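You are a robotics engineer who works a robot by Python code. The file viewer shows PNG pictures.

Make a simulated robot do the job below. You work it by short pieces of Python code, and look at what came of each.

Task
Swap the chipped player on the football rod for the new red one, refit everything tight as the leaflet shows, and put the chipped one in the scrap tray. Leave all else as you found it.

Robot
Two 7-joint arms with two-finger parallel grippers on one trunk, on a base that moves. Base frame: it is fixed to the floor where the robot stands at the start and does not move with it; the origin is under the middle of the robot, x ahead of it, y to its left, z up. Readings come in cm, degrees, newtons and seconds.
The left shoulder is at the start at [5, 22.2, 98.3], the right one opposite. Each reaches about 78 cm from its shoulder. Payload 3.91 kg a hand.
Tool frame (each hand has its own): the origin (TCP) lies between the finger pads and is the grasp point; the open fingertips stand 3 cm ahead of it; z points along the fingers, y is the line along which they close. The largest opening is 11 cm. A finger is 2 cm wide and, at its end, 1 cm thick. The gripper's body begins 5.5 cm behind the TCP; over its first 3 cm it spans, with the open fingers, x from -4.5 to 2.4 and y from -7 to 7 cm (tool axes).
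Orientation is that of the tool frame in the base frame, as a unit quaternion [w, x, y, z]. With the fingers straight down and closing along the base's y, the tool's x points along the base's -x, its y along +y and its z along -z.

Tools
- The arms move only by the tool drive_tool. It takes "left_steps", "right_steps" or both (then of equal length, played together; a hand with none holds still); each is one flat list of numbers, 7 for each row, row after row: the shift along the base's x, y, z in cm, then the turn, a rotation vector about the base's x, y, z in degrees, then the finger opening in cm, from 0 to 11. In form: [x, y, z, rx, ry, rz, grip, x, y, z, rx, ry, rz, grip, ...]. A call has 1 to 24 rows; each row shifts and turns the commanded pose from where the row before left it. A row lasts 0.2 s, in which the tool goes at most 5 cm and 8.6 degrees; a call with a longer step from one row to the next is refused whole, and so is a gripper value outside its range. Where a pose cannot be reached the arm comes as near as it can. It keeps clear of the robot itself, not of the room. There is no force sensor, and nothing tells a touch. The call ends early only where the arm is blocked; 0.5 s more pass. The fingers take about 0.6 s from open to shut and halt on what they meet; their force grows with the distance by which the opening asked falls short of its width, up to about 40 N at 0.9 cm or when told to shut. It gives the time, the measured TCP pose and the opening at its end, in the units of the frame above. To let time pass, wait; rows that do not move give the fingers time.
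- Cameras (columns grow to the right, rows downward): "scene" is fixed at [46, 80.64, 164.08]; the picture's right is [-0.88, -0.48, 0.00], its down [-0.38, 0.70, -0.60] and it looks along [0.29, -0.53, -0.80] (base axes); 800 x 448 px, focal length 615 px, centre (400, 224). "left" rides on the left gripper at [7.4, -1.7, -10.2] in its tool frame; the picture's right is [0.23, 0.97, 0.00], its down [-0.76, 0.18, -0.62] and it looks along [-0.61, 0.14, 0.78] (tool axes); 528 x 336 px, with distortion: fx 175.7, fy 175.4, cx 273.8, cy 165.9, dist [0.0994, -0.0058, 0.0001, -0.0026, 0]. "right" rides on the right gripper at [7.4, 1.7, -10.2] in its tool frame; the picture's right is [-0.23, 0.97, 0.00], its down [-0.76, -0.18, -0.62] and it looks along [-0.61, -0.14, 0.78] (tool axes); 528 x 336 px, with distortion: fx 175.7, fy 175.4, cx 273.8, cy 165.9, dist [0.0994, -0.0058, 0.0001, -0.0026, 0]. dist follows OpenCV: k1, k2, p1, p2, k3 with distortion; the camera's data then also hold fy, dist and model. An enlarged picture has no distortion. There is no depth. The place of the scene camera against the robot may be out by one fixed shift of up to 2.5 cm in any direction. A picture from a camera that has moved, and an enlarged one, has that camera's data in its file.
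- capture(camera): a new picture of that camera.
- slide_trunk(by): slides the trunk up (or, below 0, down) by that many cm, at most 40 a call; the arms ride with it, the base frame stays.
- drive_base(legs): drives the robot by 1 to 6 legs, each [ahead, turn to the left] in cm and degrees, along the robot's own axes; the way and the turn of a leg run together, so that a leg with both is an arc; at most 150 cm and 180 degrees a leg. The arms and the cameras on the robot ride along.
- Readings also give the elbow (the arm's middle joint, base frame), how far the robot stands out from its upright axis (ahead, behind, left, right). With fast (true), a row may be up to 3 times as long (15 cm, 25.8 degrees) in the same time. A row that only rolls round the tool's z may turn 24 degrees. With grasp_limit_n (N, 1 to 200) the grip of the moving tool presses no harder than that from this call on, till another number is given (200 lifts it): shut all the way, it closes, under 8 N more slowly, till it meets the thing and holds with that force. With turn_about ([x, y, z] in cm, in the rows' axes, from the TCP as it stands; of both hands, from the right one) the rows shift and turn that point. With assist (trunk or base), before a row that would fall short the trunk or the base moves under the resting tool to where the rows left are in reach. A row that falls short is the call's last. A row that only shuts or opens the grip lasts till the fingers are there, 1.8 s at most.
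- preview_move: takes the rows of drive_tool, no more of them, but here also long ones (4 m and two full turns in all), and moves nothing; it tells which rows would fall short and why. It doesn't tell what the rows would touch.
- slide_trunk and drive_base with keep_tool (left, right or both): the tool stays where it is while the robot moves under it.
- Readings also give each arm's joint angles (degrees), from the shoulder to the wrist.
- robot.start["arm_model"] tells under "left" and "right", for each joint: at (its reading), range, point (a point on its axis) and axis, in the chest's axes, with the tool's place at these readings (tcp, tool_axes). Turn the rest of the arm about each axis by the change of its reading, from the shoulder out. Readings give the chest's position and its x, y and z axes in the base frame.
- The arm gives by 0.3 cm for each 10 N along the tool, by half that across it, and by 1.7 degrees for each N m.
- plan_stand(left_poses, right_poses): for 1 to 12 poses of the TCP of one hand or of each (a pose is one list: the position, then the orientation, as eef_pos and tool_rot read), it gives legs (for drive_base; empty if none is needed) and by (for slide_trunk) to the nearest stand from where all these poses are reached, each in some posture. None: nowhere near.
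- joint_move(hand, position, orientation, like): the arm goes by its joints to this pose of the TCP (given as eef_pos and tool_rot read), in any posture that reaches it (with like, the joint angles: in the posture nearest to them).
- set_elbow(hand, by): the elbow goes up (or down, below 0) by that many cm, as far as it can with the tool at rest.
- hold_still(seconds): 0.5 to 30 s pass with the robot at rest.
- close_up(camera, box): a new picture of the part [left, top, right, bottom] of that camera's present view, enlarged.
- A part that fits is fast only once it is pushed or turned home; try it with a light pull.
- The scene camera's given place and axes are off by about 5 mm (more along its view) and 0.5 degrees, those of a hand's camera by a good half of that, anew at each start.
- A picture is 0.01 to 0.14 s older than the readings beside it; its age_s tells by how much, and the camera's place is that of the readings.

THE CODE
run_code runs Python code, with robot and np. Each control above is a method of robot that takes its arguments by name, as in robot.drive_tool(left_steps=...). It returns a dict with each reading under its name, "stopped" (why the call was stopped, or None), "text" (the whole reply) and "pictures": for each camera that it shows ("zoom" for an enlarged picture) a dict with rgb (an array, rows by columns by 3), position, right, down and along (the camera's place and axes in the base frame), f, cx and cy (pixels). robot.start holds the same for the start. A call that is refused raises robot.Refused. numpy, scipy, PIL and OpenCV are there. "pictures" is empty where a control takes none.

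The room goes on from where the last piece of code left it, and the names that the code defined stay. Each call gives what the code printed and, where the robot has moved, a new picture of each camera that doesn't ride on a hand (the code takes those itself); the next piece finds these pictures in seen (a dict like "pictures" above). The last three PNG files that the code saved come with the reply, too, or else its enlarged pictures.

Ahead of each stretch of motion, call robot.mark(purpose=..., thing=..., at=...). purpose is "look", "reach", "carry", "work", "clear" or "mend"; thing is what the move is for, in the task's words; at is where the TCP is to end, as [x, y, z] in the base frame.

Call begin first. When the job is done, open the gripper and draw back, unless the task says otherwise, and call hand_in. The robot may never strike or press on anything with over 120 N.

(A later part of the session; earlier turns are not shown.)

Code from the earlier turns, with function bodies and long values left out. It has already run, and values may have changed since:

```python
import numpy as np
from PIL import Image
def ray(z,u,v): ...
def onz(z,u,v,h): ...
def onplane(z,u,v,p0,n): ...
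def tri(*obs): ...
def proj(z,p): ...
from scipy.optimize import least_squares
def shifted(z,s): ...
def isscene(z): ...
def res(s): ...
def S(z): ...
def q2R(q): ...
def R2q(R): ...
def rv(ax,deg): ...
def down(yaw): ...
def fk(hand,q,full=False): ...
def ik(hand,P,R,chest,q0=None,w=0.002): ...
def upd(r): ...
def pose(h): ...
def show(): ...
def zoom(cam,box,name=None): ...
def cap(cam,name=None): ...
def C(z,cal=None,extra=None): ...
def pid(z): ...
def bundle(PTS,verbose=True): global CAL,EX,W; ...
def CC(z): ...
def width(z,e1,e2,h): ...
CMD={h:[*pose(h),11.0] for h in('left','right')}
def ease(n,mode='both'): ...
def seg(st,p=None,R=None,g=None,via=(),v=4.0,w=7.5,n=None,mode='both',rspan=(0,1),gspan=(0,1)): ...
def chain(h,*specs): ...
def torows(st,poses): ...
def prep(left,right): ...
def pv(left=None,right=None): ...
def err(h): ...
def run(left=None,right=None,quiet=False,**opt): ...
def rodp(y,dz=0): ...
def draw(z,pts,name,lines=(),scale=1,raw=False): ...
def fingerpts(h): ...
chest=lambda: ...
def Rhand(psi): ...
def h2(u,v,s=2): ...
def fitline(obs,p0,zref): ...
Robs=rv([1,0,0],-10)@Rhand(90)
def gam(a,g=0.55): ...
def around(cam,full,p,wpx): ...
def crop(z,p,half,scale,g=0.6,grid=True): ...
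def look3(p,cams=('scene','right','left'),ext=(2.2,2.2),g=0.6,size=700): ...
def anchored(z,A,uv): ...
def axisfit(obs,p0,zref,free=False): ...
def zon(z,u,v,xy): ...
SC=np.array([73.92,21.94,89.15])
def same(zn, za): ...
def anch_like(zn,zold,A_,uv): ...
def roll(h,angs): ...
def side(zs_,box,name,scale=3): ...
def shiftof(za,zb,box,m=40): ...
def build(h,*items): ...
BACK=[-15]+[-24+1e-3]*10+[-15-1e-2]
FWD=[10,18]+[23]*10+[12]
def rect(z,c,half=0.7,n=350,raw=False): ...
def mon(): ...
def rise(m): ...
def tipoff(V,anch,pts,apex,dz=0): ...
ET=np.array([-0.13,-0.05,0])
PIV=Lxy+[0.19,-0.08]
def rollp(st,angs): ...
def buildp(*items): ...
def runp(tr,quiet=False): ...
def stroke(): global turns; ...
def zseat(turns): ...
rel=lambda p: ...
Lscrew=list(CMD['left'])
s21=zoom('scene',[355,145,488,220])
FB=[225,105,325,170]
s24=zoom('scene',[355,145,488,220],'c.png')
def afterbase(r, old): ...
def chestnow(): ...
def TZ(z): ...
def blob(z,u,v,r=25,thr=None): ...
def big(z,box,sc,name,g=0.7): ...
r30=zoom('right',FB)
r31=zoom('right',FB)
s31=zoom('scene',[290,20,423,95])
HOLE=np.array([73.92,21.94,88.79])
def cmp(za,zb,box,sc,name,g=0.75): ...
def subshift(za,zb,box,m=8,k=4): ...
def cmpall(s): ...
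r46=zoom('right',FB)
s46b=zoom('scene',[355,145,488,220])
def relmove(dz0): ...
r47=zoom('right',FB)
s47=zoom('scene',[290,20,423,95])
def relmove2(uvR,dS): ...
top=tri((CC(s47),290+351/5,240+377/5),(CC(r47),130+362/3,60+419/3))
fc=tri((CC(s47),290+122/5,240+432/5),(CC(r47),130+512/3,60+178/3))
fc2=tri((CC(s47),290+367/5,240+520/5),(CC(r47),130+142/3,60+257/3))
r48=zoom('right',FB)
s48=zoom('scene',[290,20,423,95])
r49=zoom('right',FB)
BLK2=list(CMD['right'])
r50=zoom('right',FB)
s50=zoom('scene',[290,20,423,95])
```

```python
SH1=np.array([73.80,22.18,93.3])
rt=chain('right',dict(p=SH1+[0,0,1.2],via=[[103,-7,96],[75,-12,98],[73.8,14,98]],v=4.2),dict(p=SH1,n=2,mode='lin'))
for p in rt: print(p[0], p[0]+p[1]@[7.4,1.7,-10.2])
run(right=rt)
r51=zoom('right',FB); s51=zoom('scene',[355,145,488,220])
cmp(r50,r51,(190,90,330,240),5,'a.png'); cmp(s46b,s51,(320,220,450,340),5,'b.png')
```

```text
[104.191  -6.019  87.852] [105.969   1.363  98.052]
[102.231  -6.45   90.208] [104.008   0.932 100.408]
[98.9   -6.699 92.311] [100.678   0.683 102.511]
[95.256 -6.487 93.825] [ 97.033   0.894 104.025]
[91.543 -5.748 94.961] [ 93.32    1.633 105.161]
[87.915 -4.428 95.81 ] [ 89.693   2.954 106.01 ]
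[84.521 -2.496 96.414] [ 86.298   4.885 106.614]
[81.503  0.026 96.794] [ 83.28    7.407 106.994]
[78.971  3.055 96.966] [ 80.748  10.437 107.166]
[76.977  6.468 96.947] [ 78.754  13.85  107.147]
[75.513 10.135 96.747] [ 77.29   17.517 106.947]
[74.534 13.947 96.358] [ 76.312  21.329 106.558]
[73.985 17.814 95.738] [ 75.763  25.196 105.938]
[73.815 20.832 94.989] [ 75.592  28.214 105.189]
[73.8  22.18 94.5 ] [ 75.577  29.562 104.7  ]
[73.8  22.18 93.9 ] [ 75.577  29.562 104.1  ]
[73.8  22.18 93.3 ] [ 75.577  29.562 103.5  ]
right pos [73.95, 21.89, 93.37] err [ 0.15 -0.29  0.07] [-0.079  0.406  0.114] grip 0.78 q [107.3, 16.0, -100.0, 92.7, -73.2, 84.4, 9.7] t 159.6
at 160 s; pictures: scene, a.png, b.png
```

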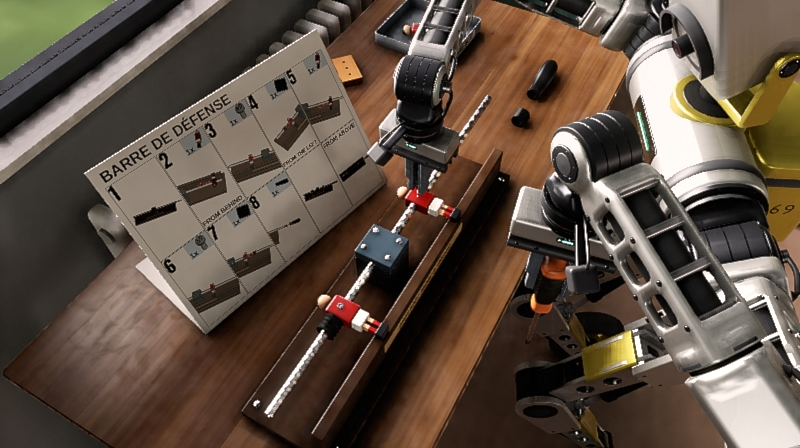

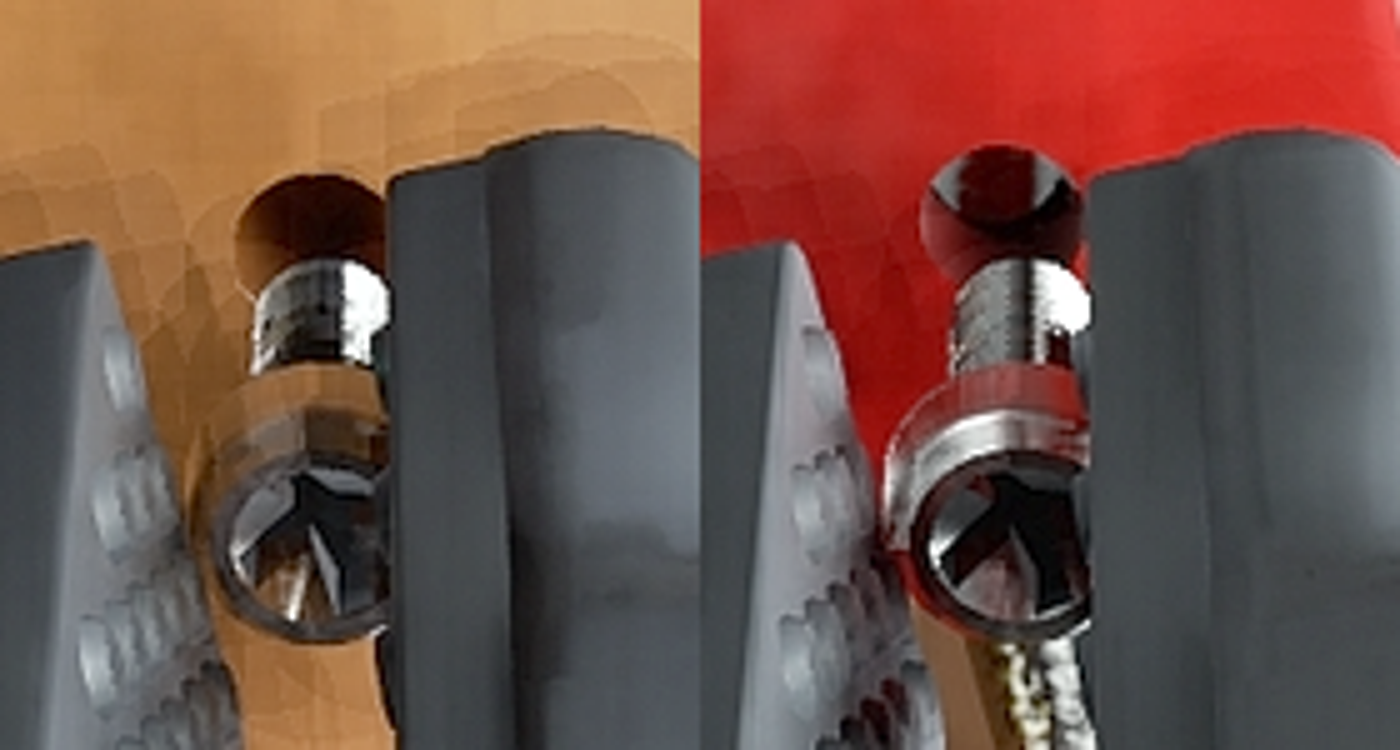

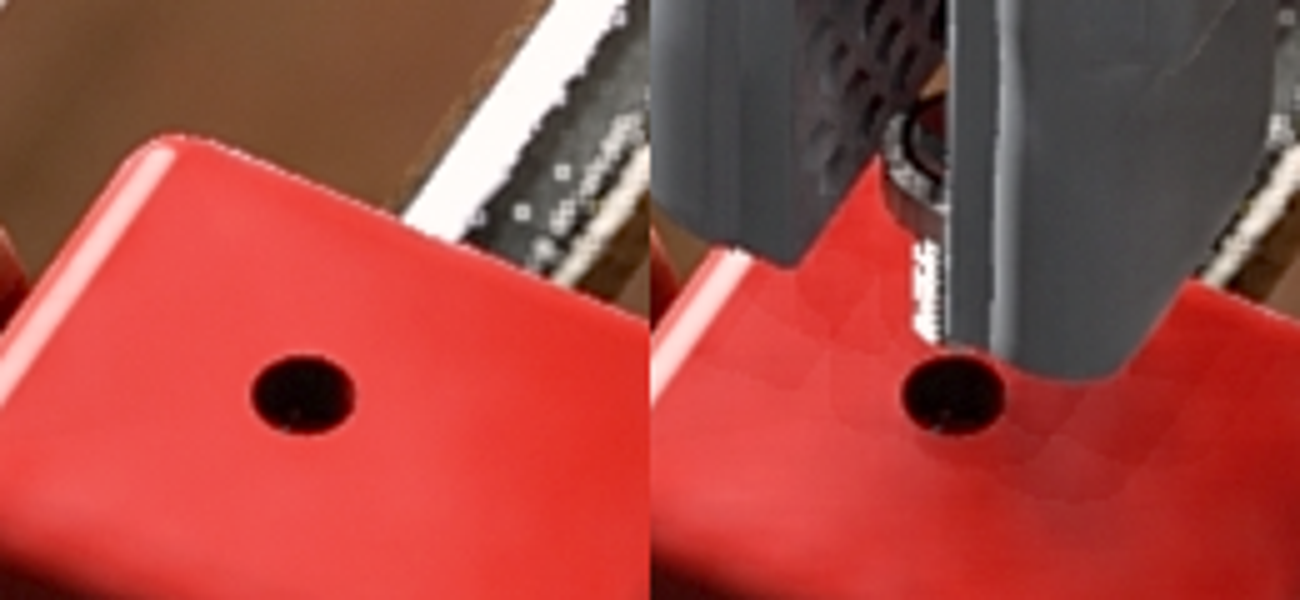

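```python
def c5(box,u,v,s=5): return box[0]+(u+.5)/s-.5,box[1]+(v+.5)/s-.5
hS=c5((320,220),303,395); hR=c5((190,90),301,217)
As=anchored(s51,HOLE,hS); Ar=anchored(r51,HOLE,hR)
p,e=tri((As,*c5((320,220),306,314)),(Ar,*c5((190,90),323,322))); print(p-HOLE,e)
for gap in(0.5,0.6,0.7,0.8): print(gap,onz(As,*c5((320,220),306,314),HOLE[2]+gap)-HOLE,onz(Ar,*c5((190,90),323,322),HOLE[2]+gap)-HOLE)
```

```text
[ 0.056 -0.136  0.526] [0.02, 0.02]
0.5 [ 0.069 -0.138  0.5  ] [ 0.045 -0.167  0.5  ]
0.6 [ 0.032 -0.062  0.6  ] [ 0.059 -0.115  0.6  ]
0.7 [-0.006  0.014  0.7  ] [ 0.073 -0.062  0.7  ]
0.8 [-0.043  0.09   0.8  ] [ 0.087 -0.009  0.8  ]
at 160 s; pictures: none, as the robot has not moved
```

```python
run(right=chain('right',dict(p=CMD['right'][0]+[-0.055,0.11,-0.38],n=2,mode='lin')))
r52=zoom('right',FB); s52=zoom('scene',[355,145,488,220])
cmp(r51,r52,(190,90,330,240),5,'a.png'); cmp(s51,s52,(320,220,450,340),5,'b.png')
```

```text
right pos [73.89, 21.87, 92.99] err [ 0.145 -0.42   0.07 ] [-0.079  0.406  0.114] grip 0.78 q [106.9, 15.8, -100.2, 92.7, -73.5, 84.0, 9.9] t 160.3
at 160 s; pictures: scene, a.png, b.png
```

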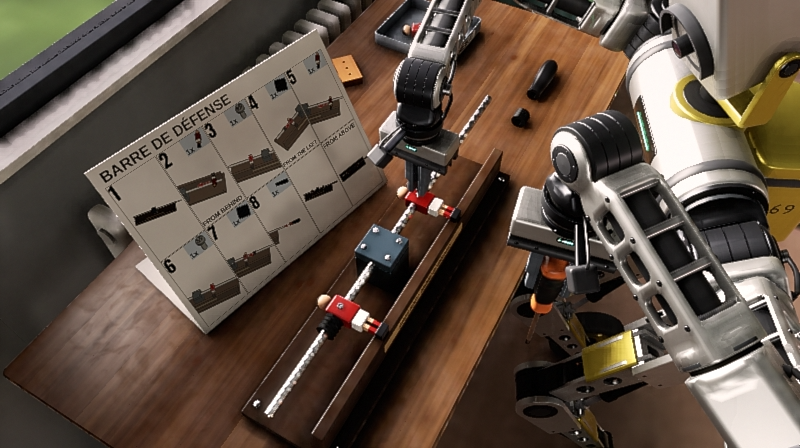

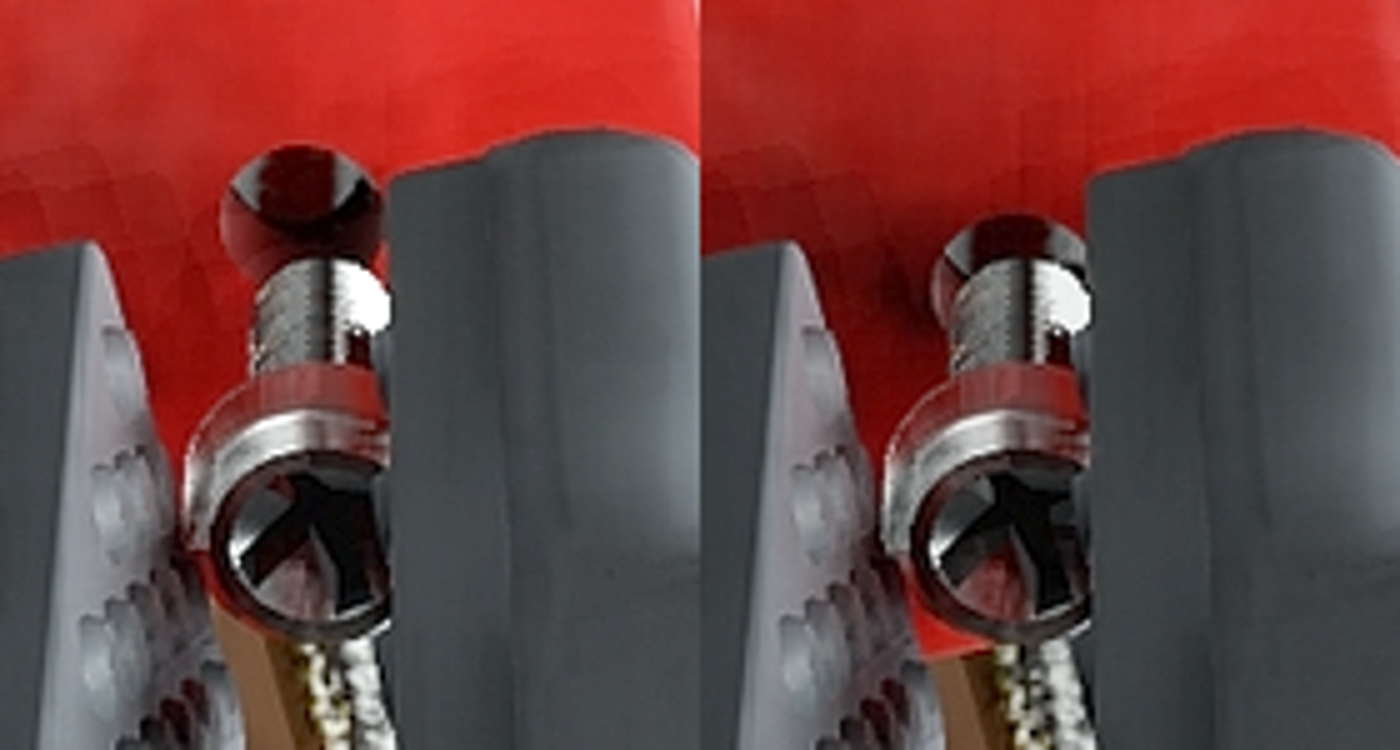

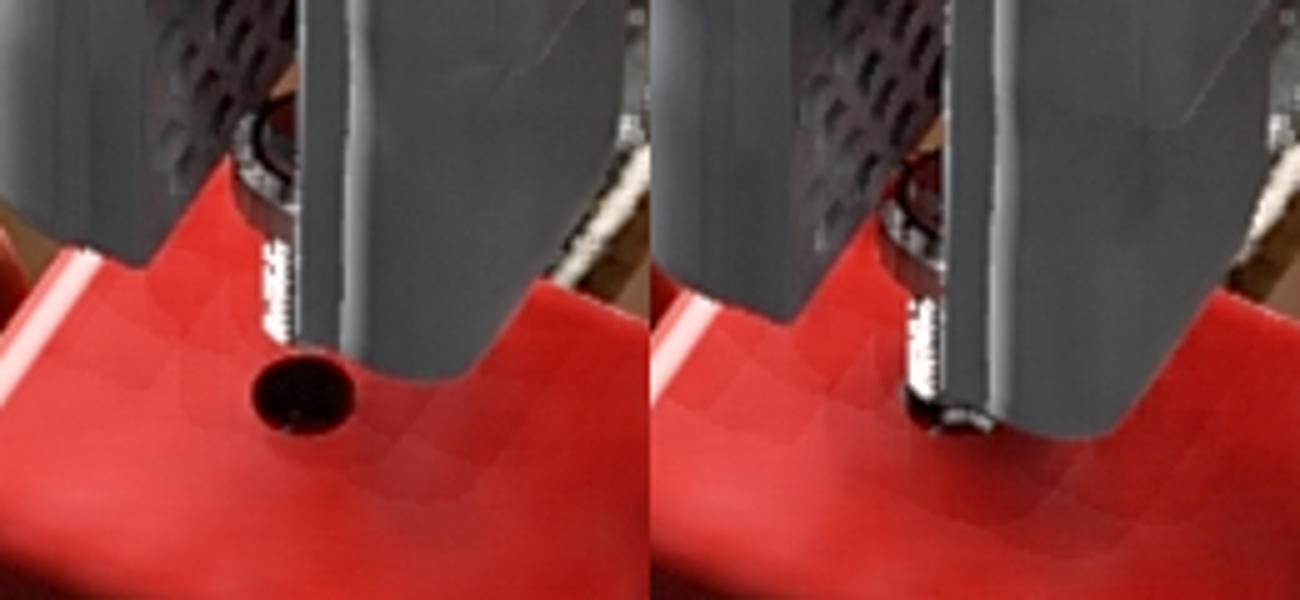

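```python
c0=CMD['right'][0].copy()
run(right=chain('right',dict(p=c0+[-0.025,0.03,-0.15],n=1),dict(p=c0+[-0.025,0.03,-0.80],n=4,mode='lin')))
r53=zoom('right',FB); s53=zoom('scene',[355,145,488,220])
cmp(r52,r53,(190,90,330,240),5,'a.png'); cmp(s24,s53,(290,220,450,400),4,'b.png'); print(subshift(s46b,s53,(295,310,335,375)),subshift(s46b,s53,(560,365,645,435)))
```

```text
right pos [74.04, 21.97, 92.23] err [ 0.32 -0.35  0.11] [-0.079  0.406  0.114] grip 0.78 q [106.2, 15.6, -100.7, 92.8, -74.2, 83.3, 10.1] t 161.6
(0.0, 0.0, 0.99) (0.0, 0.0, 0.98)
at 162 s; pictures: scene, a.png, b.png
```

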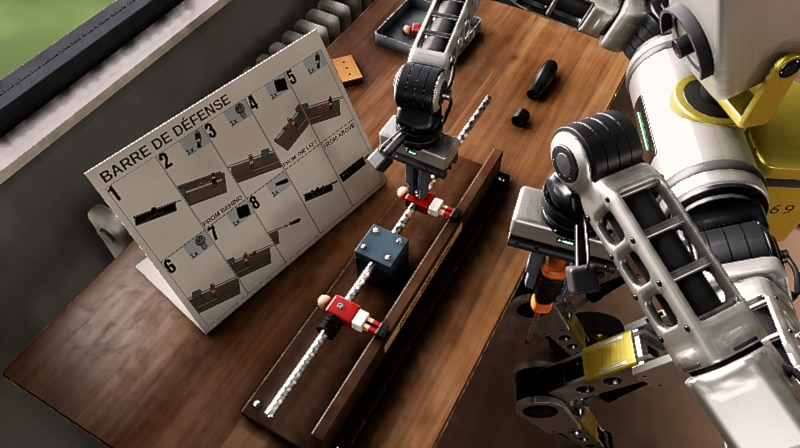

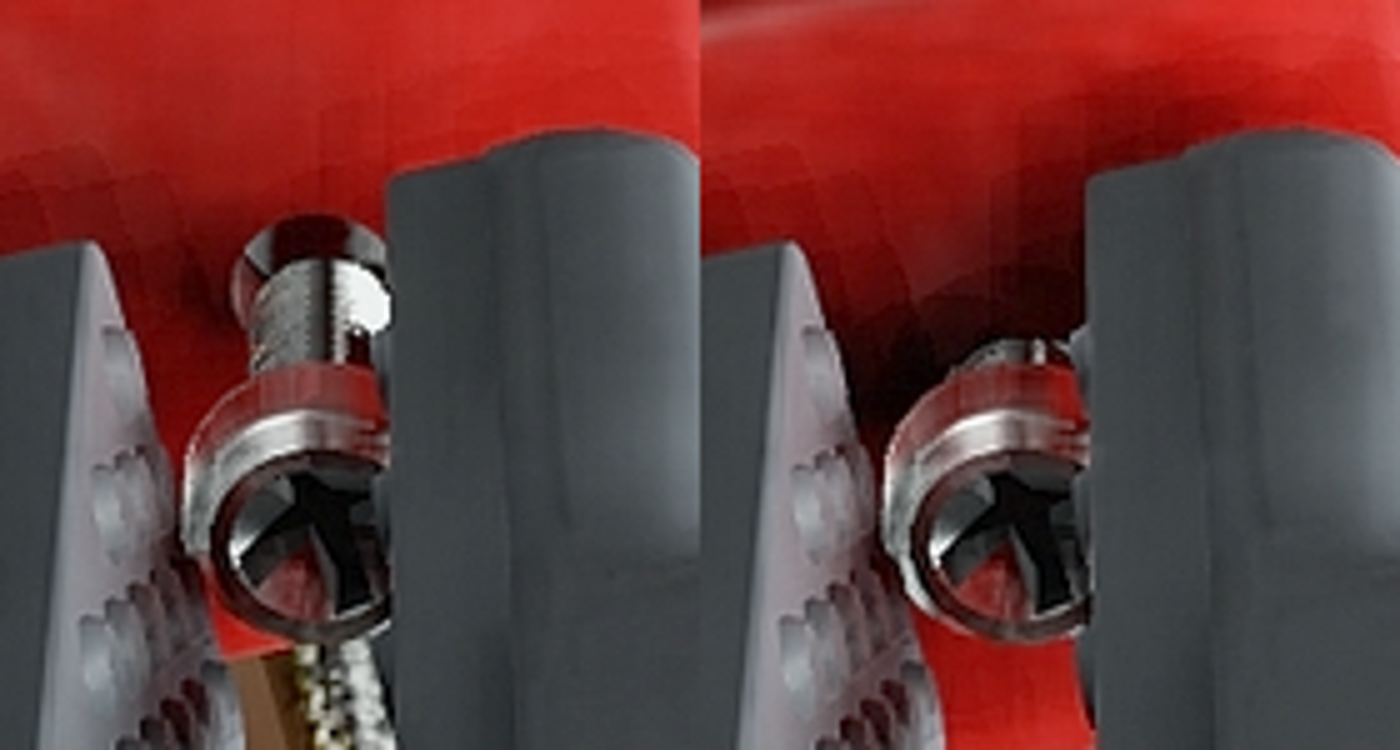

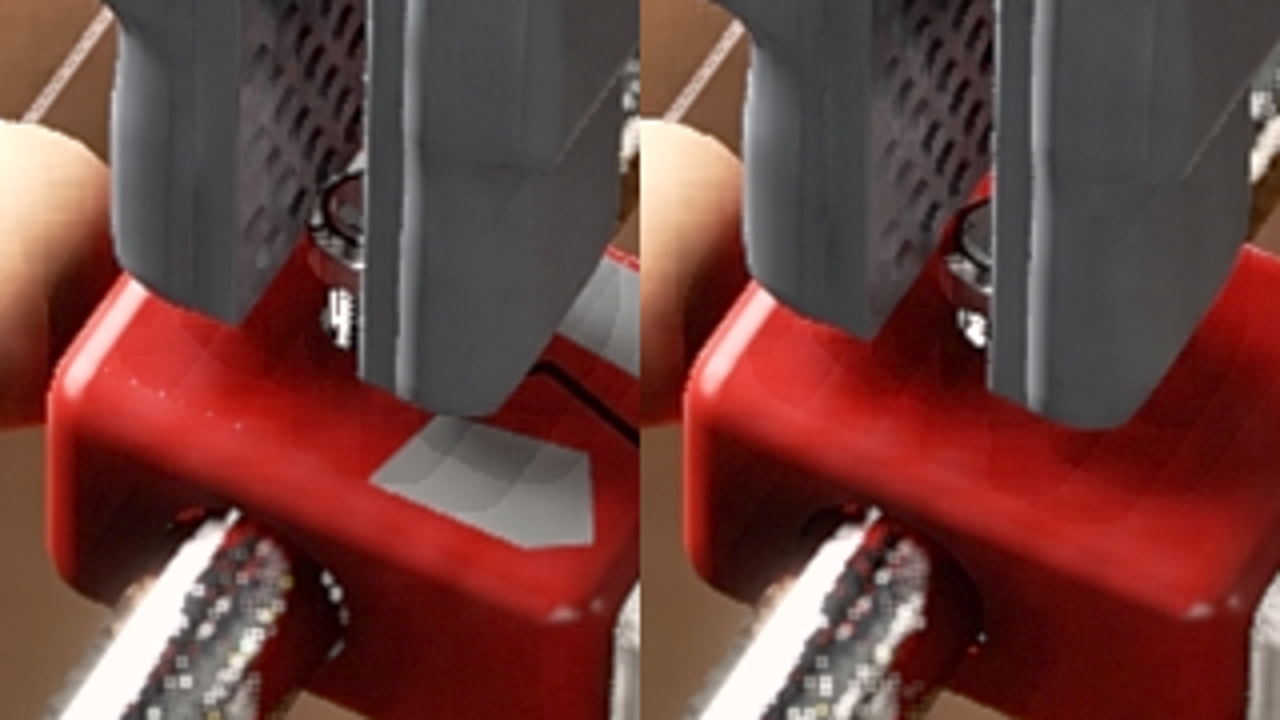

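```python
robot.mark(purpose='clear',thing='screw (set in the new player)',at=(CMD['right'][0]+[0,0,3]).tolist())
CMD['right'][2]=0.7
run(right=chain('right',dict(g=2.4,n=2,mode='lin')))
r54=zoom('right',FB); s54=zoom('scene',[355,145,488,220])
cmp(r53,r54,(190,90,330,240),5,'a.png'); cmp(s21,s54,(330,240,430,340),6,'b.png'); print(subshift(s21,s54,(364,268,400,302)))
```

```text
right pos [74.05, 21.96, 92.22] err [ 0.33 -0.36  0.1 ] [-0.079  0.406  0.114] grip 2.39 q [106.2, 15.7, -100.7, 92.8, -74.2, 83.3, 10.1] t 162.6
(0.25, 1.0, 0.69)
at 163 s; pictures: scene, a.png, b.png
```

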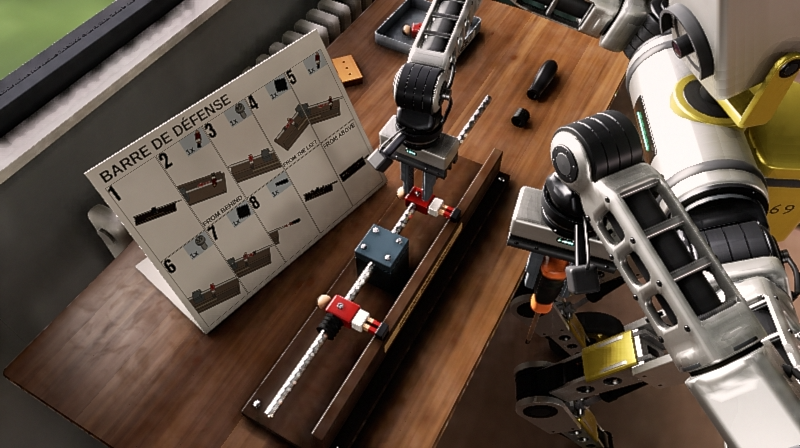

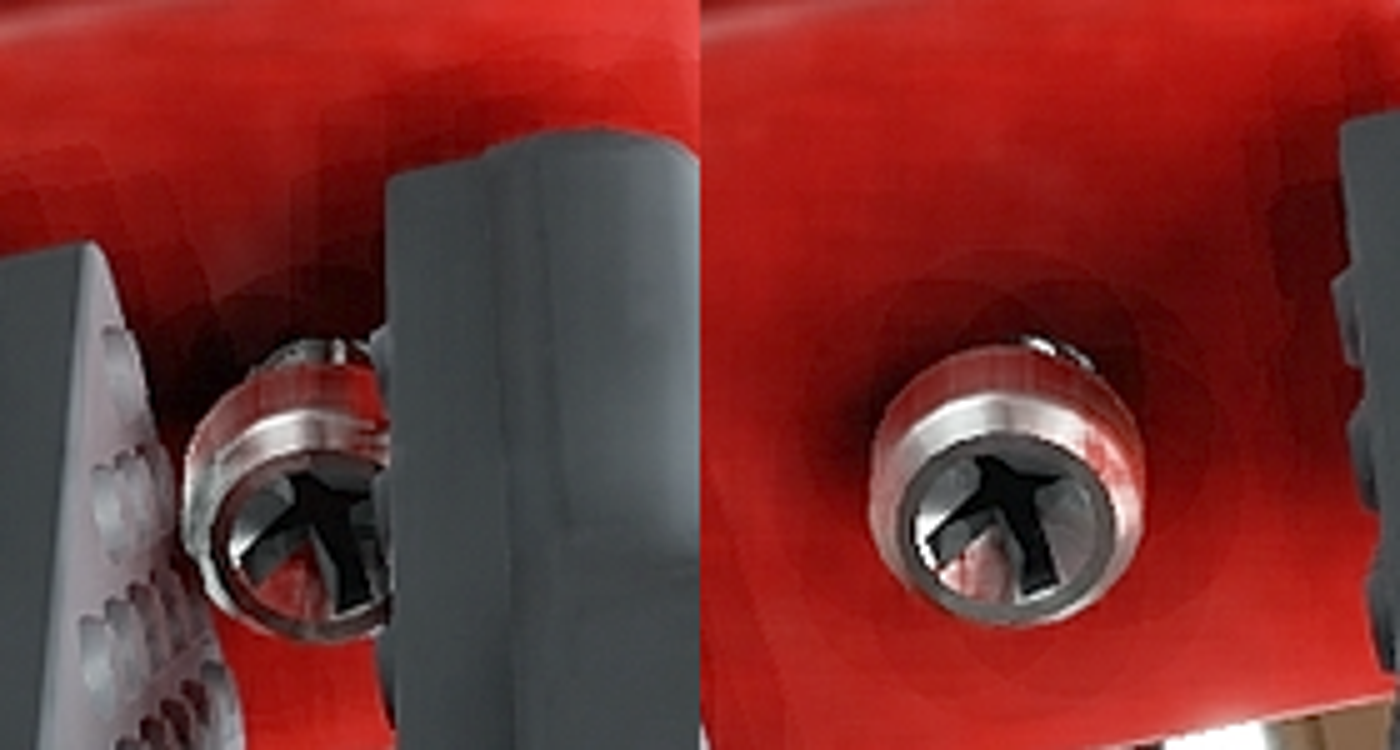

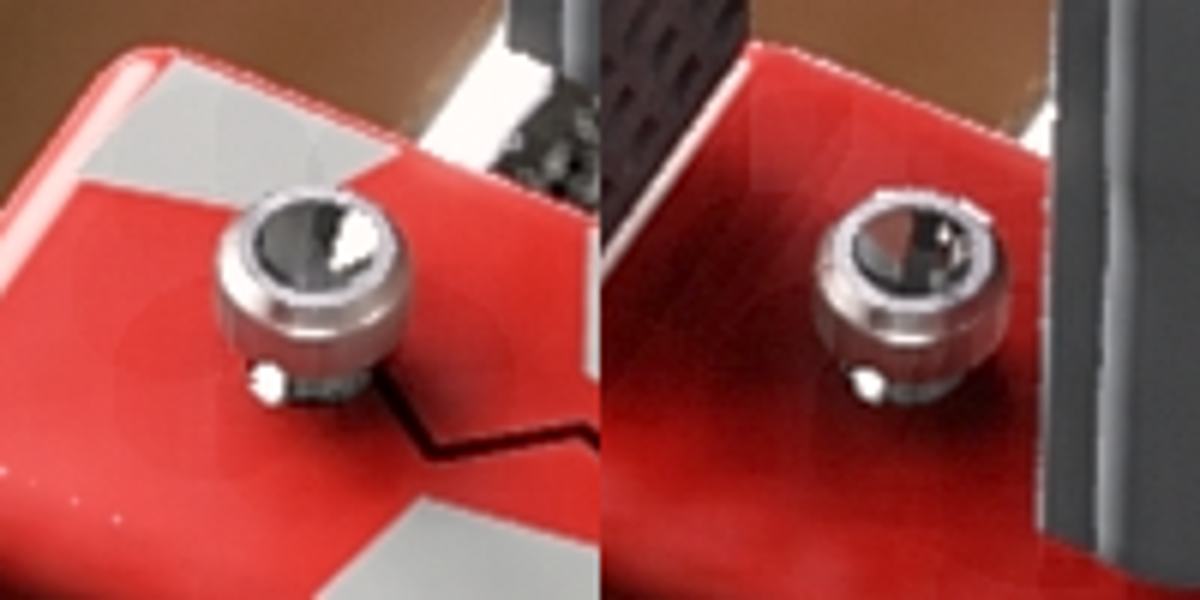

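```python
SL=SC+[0,0,0.39]
Image.fromarray(rect(anchored(r54,SL,c5((190,90),308,530)),SL,0.6,600,raw=True)).save('a.png')
c0=CMD['right'][0].copy()
rt=chain('right',dict(p=c0+[0,0,1.6],n=2,mode='in'),dict(p=[71.5,9.8,94.0],R=Robs,g=8,via=[c0+[0,-1,7],[72,13,98]],v=3,mode='out',gspan=(0.3,1)))
Lh2=np.array([*(PIV-(Lscrew[1]@ET)[:2]),108.3])+[-0.05,0.05,-0.1]
lt=chain('left',dict(n=5),dict(p=Lh2,R=Lscrew[1],via=[[60,33,111],[73,23,112]],v=3.4))
print(len(lt),len(rt))
for i in range(0,max(len(lt),len(rt))): 
    a_=lt[min(i,len(lt)-1)]; b_=rt[min(i,len(rt)-1)]; print(a_[0],b_[0],'Rcam',b_[0]+b_[1]@[7.4,1.7,-10.2],'Rwrist',b_[0]+b_[1]@[0,0,-19])
pv(left=lt,right=rt)
```

```text
17 14
[ 47.99   39.828 108.38 ] [73.72 22.32 92.92] Rcam [ 75.497  29.702 103.12 ] Rwrist [ 73.72  22.32 111.92]
[ 47.99   39.828 108.38 ] [73.72 22.32 93.72] Rcam [ 75.497  29.702 103.92 ] Rwrist [ 73.72  22.32 112.72]
[ 47.99   39.828 108.38 ] [73.68  21.877 95.029] Rcam [ 75.445  27.929 106.073] Rwrist [ 73.668  19.504 113.881]
[ 47.99   39.828 108.38 ] [73.553 21.04  96.12 ] Rcam [ 75.307  25.666 107.833] Rwrist [ 73.532  16.331 114.527]
[ 47.99   39.828 108.38 ] [73.355 19.894 96.867] Rcam [ 75.098  23.022 109.069] Rwrist [ 73.327  12.923 114.542]
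[ 48.959  39.271 108.587] [73.118 18.591 97.271] Rcam [ 74.85   20.172 109.768] Rwrist [ 73.084   9.467 113.937]
[ 51.054  38.033 109.009] [72.863 17.234 97.392] Rcam [ 74.587  17.243 109.99 ] Rwrist [ 72.828   6.099 112.788]
[ 53.693  36.409 109.486] [72.606 15.875 97.288] Rcam [ 74.322  14.312 109.79 ] Rwrist [ 72.57    2.905 111.172]
[ 56.313  34.735 109.898] [72.354 14.543 96.995] Rcam [ 74.064  11.431 109.206] Rwrist [ 72.32   -0.06  109.151]
[ 58.914  33.017 110.239] [72.112 13.257 96.534] Rcam [ 73.817   8.646 108.261] Rwrist [ 72.083  -2.749 106.771]
[ 61.498  31.259 110.5  ] [71.887 12.039 95.911] Rcam [ 73.589   6.001 106.971] Rwrist [ 71.865  -5.121 104.068]
[ 64.063  29.464 110.664] [71.686 10.916 95.122] Rcam [ 73.386   3.545 105.343] Rwrist [ 71.673  -7.128 101.072]
[ 66.608  27.632 110.702] [71.552 10.126 94.379] Rcam [ 73.252   1.786 103.826] Rwrist [71.548 -8.416 98.524]
[ 69.123  25.766 110.553] [71.5  9.8 94. ] Rcam [ 73.2     1.04  103.059] Rwrist [71.5   -8.911 97.299]
[ 71.573  23.876 110.066] [71.5  9.8 94. ] Rcam [ 73.2     1.04  103.059] Rwrist [71.5   -8.911 97.299]
[ 73.311  22.444 109.094] [71.5  9.8 94. ] Rcam [ 73.2     1.04  103.059] Rwrist [71.5   -8.911 97.299]
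[ 73.795  21.973 108.2  ] [71.5  9.8 94. ] Rcam [ 73.2     1.04  103.059] Rwrist [71.5   -8.911 97.299]
17 rows; every row is in reach
at 163 s; pictures: scene, a.png
```

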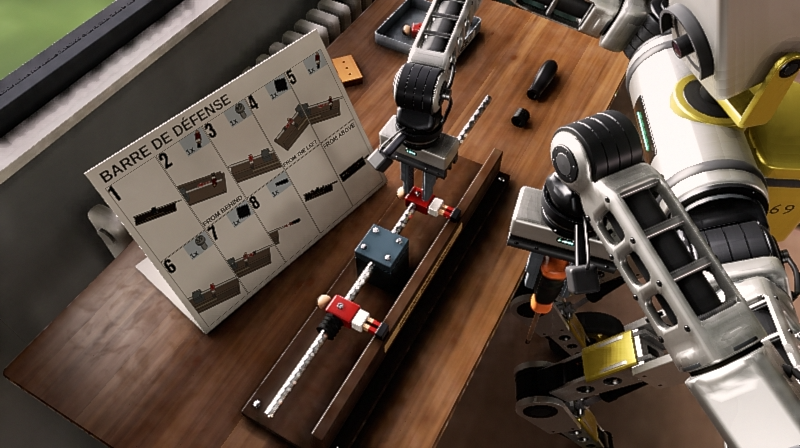

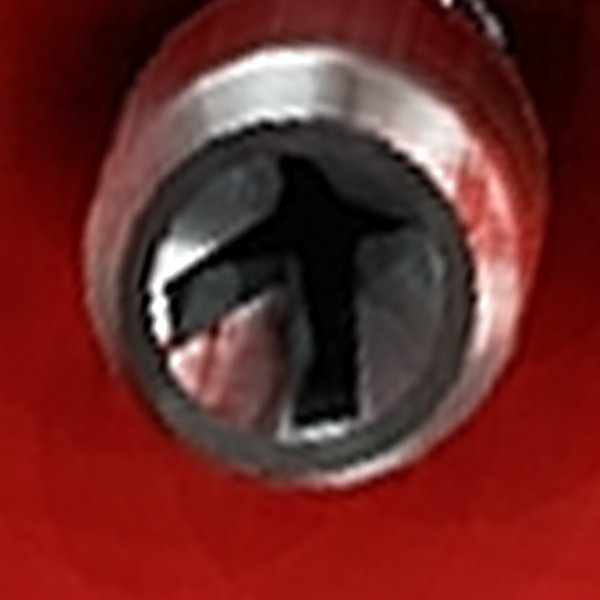

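```python
RL8=Lscrew[1]@rv([0,0,1],-7)
lt=chain('left',dict(n=5),dict(p=Lh2,R=RL8,via=[[60,33,111],[73,23,112]],v=3.4))
robot.mark(purpose='carry',thing='screwdriver (to the screw)',at=Lh2.tolist())
run(left=lt,right=rt); show()
V7=look3(SL+[0,0,0.8])
```

```text
left pos [73.89, 21.79, 108.38] err [ 0.095 -0.183  0.18 ] [ 0.271 -0.045 -0.353] grip 2.89 q [131.6, 6.0, -107.6, 74.9, -47.7, 91.3, 134.3] t 166.6
right pos [71.67, 9.37, 94.24] err [ 0.17 -0.43  0.24] [-0.212 -0.342  0.03 ] grip 7.98 q [45.5, 81.2, -65.7, 138.1, -31.6, 8.5, -79.1] t 166.6
left [73.89, 21.79, 108.38] [-0.003, 0.665, 0.747, 0.004] grip 2.89 q [131.6, 6.0, -107.6, 74.9, -47.7, 91.3, 134.3] elb [50.22, 38.06, 125.54]
right [71.67, 9.37, 94.24] [-0.452, 0.541, 0.544, 0.455] grip 7.98 q [45.5, 81.2, -65.7, 138.1, -31.6, 8.5, -79.1] elb [65.86, -37.08, 102.56]
t 166.6 base [34.85, 5.21, 25.0] chest [35.05, 5.34, 106.28]
at 167 s; pictures: scene, a.png, b.png, c.png
```

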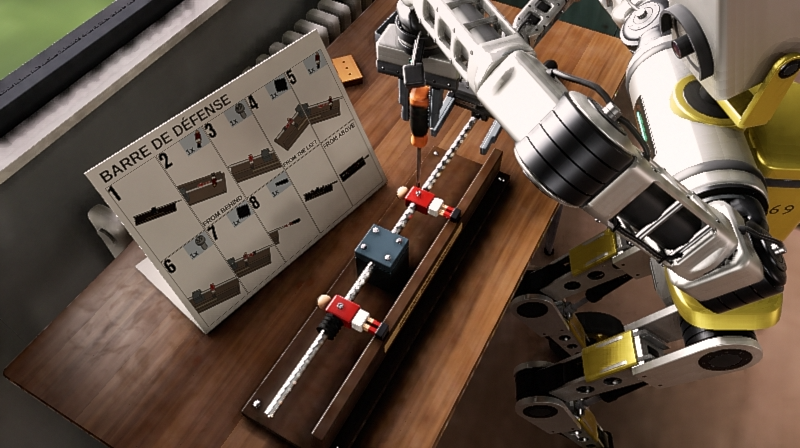

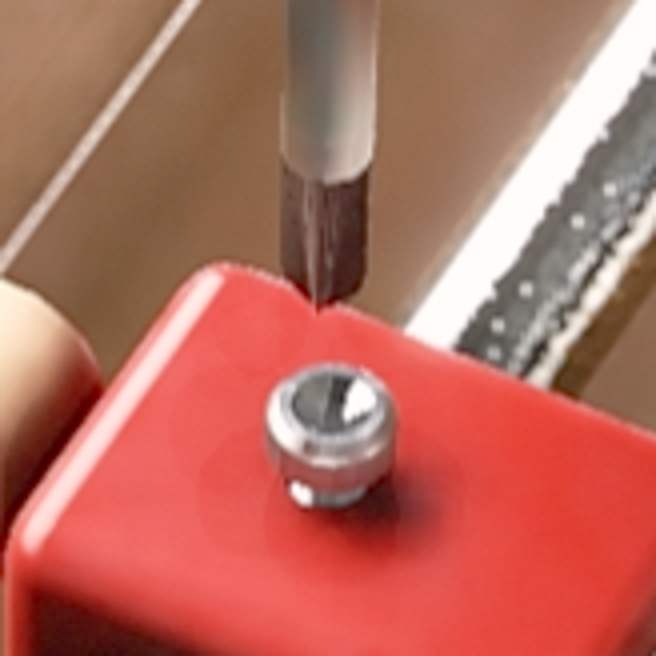

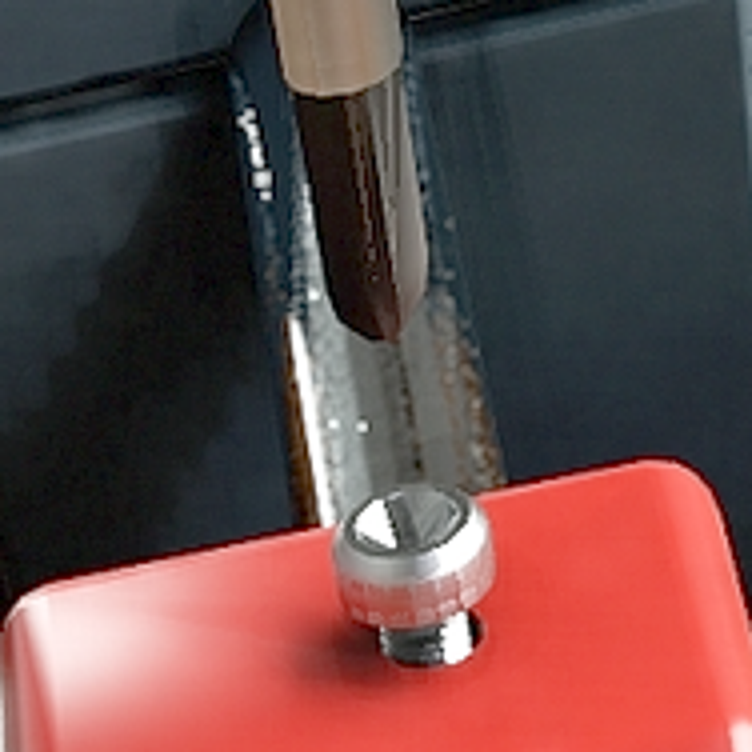

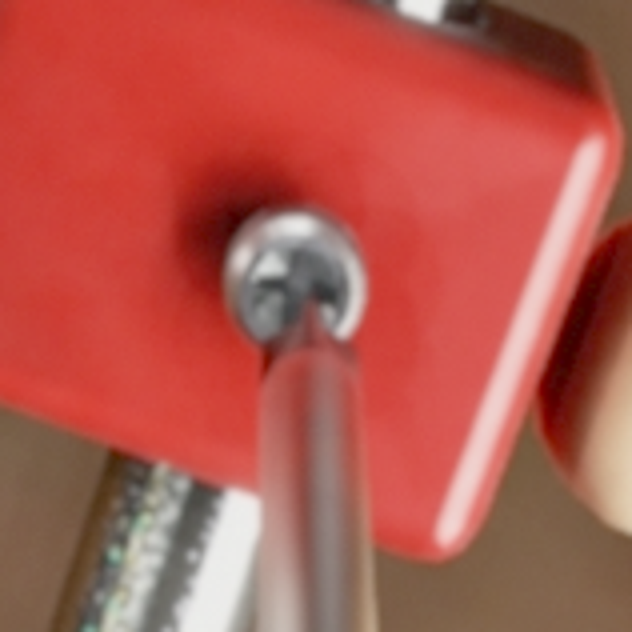

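```python
off,f_=tipoff(V7,{'scene':(333,398),'right':(408,519),'left':(297,291)},{'scene':[(331,80),(323,260)],'right':[(338,40),(374,280)],'left':[(311,420),(318,600)]},(387,343),0.39)
print(off,f_)
pivnow=CMD['left'][0]+CMD['left'][1]@ET
PIV2=pivnow[:2]-off[:2]
Zseat0=pivnow[2]-off[2]-0.33   # unloaded seat height for the loose screw
print(PIV2,Zseat0)
robot.mark(purpose='work',thing='screw (tighten)',at=[*PIV2,Zseat0-0.4])
runp(buildp(dict(p=[*PIV2,Zseat0+0.55],n=2,mode='lin'),dict(p=[*PIV2,Zseat0-0.14],n=3,mode='lin')))
uv=proj(C(cap('right')),SC+[0,0,1.0]); RBOX=[round(uv[0]-44),round(uv[1]-28),round(uv[0]+44),round(uv[1]+28)]
V8=look3(SL+[0,0,0.8]); N=[mon()]
```

```text
[0.035 0.136 1.032] [-0.01  -0.015  0.011 -0.007  0.02   0.009 -0.014 -0.007]
[73.726 21.701] 106.83683249639881
left pos [73.94, 21.8, 106.94] err [ 0.18  -0.036  0.242] [ 0.347  0.04  -0.353] grip 2.89 q [130.7, 6.2, -108.2, 76.9, -48.4, 89.4, 135.3] t 167.9
at 168 s; pictures: scene, a.png, b.png, c.png
```

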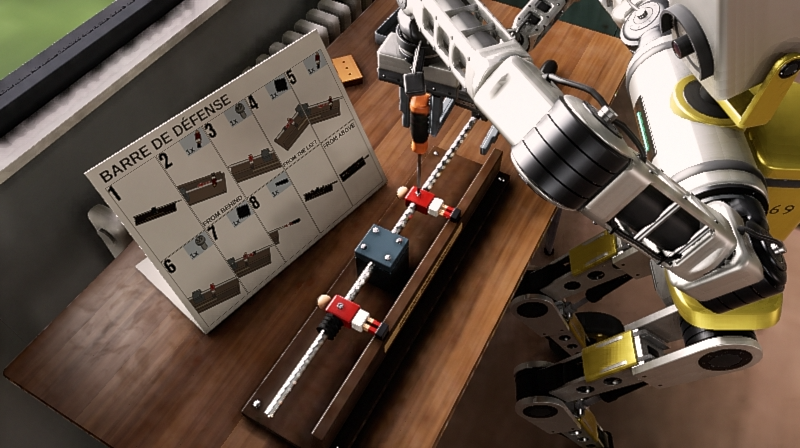

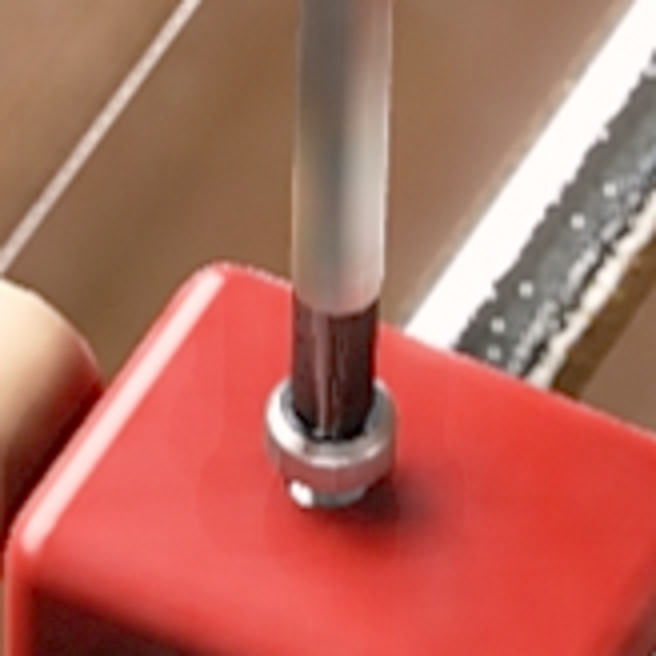

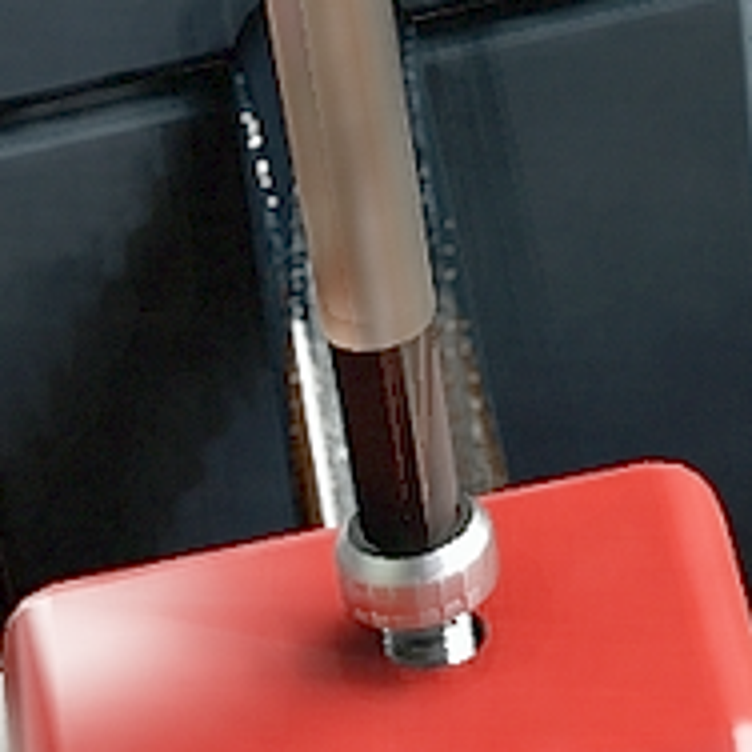

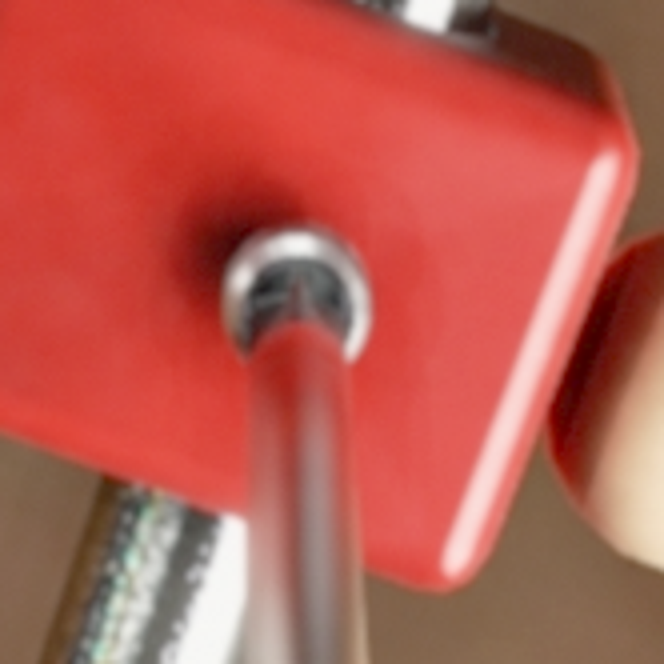

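```python
CW=[-a_ for a_ in FWD]; CCWB=[-a_ for a_ in BACK]
tin=0.0
def zs2(t): return Zseat0-0.08*t
runp(buildp(dict(p=[*PIV2,zs2(0)-0.19],n=1),CW,dict(p=[*PIV2,zs2(0)+0.62],n=2,mode='lin'))); tin+=0.75
N.append(mon())
Image.fromarray(np.hstack([m['rgb'] for m in N[-3:]])).save('a.png')
def drop(m,ref=0):
    p=shiftof(N[ref],m,(20,370,170,450),20); h=shiftof(N[ref],m,(205,395,340,440),90)
    return round((h[1]-p[1])/(125.7*0.82),3),h[0]-p[0],h[2]
print(drop(N[-1]))
```

```text
left pos [73.77, 21.7, 107.6] err [ 0.179 -0.035  0.143] [-0.078  0.129 -0.233] grip 2.89 q [114.8, 8.0, -84.4, 76.4, -67.8, 104.2, -125.7] t 171.5
(0.068, 3, 0.81)
at 172 s; pictures: scene, a.png
```

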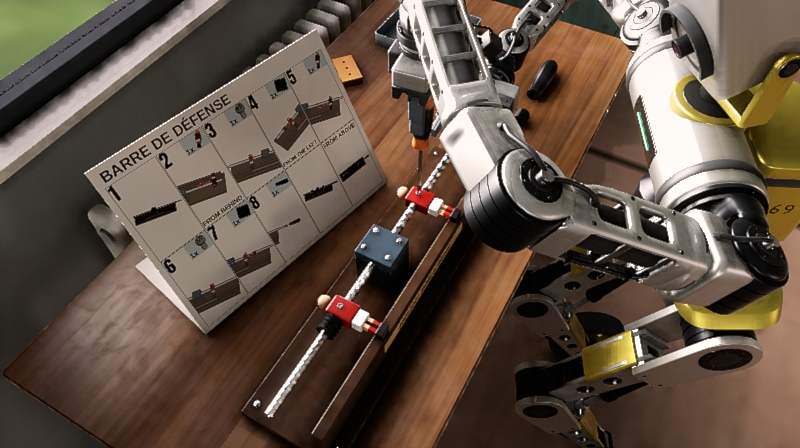

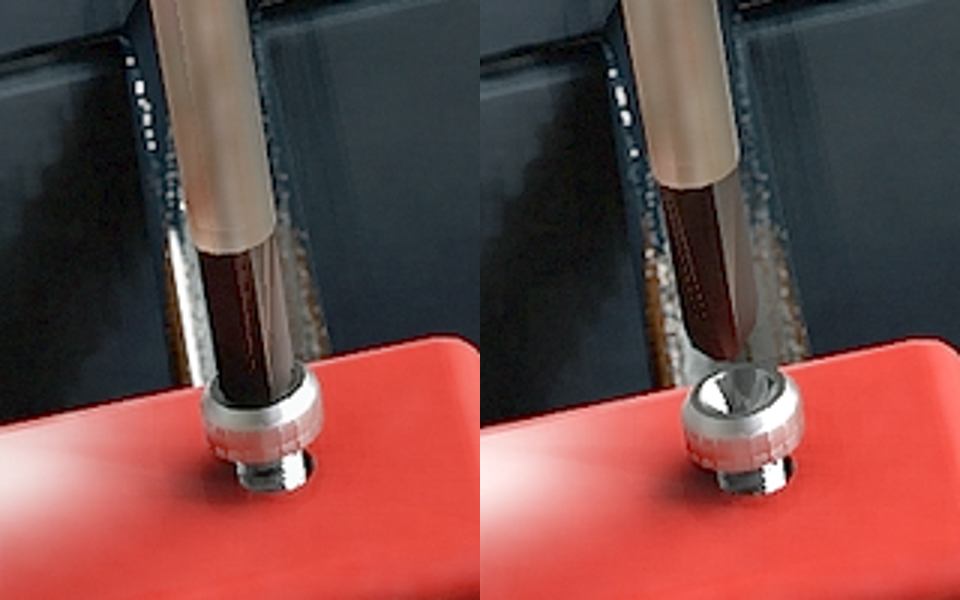

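```python
def drop(m):
    p=shiftof(N[1],m,(20,370,170,450),20); h=shiftof(N[1],m,(200,375,330,440),90)
    return round((h[1]-p[1])/(125.7*0.82),3),h[0]-p[0],h[2]
def strokein():
    global tin
    runp(buildp(CCWB,dict(p=[*PIV2,zs2(tin)-0.19],n=3,mode='lin')),quiet=True)
    runp(buildp(CW,dict(p=[*PIV2,zs2(tin)+0.62],n=2,mode='lin'))); tin+=0.75
    N.append(mon()); print(tin,drop(N[-1]))
for i in range(5):
    prev=drop(N[-1])[0]; strokein(); d_=drop(N[-1])
    if not(0.035<d_[0]-prev<0.095 and d_[2]>0.75): break
Image.fromarray(np.hstack([m['rgb'][250:550,130:410] for m in N[1:]])).save('a.png')
```

```text
left pos [73.69, 21.58, 107.53] err [ 0.099 -0.155  0.133] [ 0.144  0.257 -0.233] grip 2.89 q [114.9, 7.8, -84.4, 76.2, -67.6, 104.3, -125.8] t 178.0
1.5 (0.058, 3, 0.96)
left pos [73.77, 21.66, 107.58] err [ 0.179 -0.075  0.243] [ 0.137  0.371 -0.118] grip 2.89 q [114.3, 7.8, -83.8, 76.3, -68.2, 104.7, -125.5] t 184.5
2.25 (0.126, 6, 0.96)
left pos [73.8, 21.67, 107.58] err [ 0.209 -0.065  0.303] [-0.071  0.015 -0.348] grip 2.89 q [115.6, 8.1, -85.7, 76.5, -66.7, 103.2, -126.2] t 191.0
3.0 (0.194, 4, 0.96)
left pos [73.81, 21.53, 107.47] err [ 0.219 -0.205  0.253] [-0.314  0.23  -0.347] grip 2.89 q [114.5, 8.0, -84.2, 76.4, -67.8, 104.2, -125.7] t 198.0
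3.75 (0.243, 11, 0.95)
left pos [73.8, 21.57, 107.39] err [ 0.209 -0.165  0.233] [-0.193  0.123 -0.462] grip 2.89 q [114.2, 8.1, -84.0, 76.8, -68.2, 104.1, -125.6] t 204.5
4.5 (0.32, 8, 0.94)
at 205 s; pictures: scene, a.png
```

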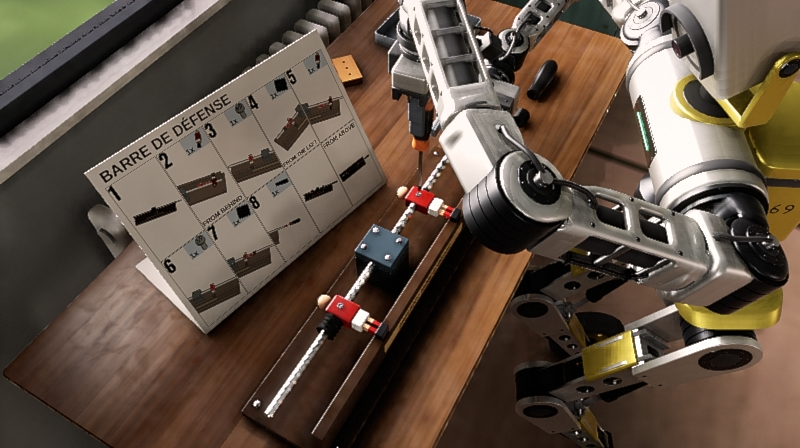

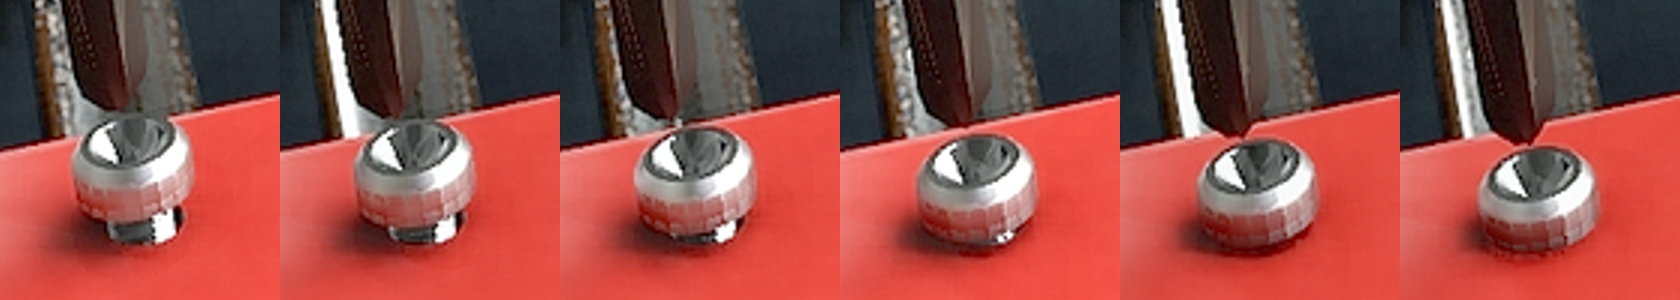

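```python
runp(buildp(CCWB,dict(p=[*PIV2,zs2(tin)-0.30],n=3,mode='lin')))
K=[mon()]; LB=[235,70,323,126]; KL=[zoom('left',LB)]
runp(buildp([-10,-18,-22,-22,-22,-18,-12,-6])); tin+=130/360
K.append(mon()); KL.append(zoom('left',LB))
def sheet(name='a.png',k=6): Image.fromarray(np.hstack([m['rgb'][230:530,150:390] for m in K[-k:]])).resize((240*len(K[-k:])*3//2,450),Image.BICUBIC).save(name)
sheet(); print(tin)
```

```text
left pos [73.97, 21.69, 106.71] err [ 0.21  -0.146  0.532] [ 0.403  0.449 -0.104] grip 2.89 q [142.3, -0.4, -126.9, 76.8, -30.0, 80.3, 124.6] t 207.9
left pos [73.98, 21.56, 106.75] err [ 0.172 -0.028  0.574] [ 0.676  0.069 -0.102] grip 2.89 q [126.8, 6.9, -103.1, 77.3, -53.5, 91.9, 8.5] t 209.9
4.861111111111111
at 210 s; pictures: scene, a.png
```

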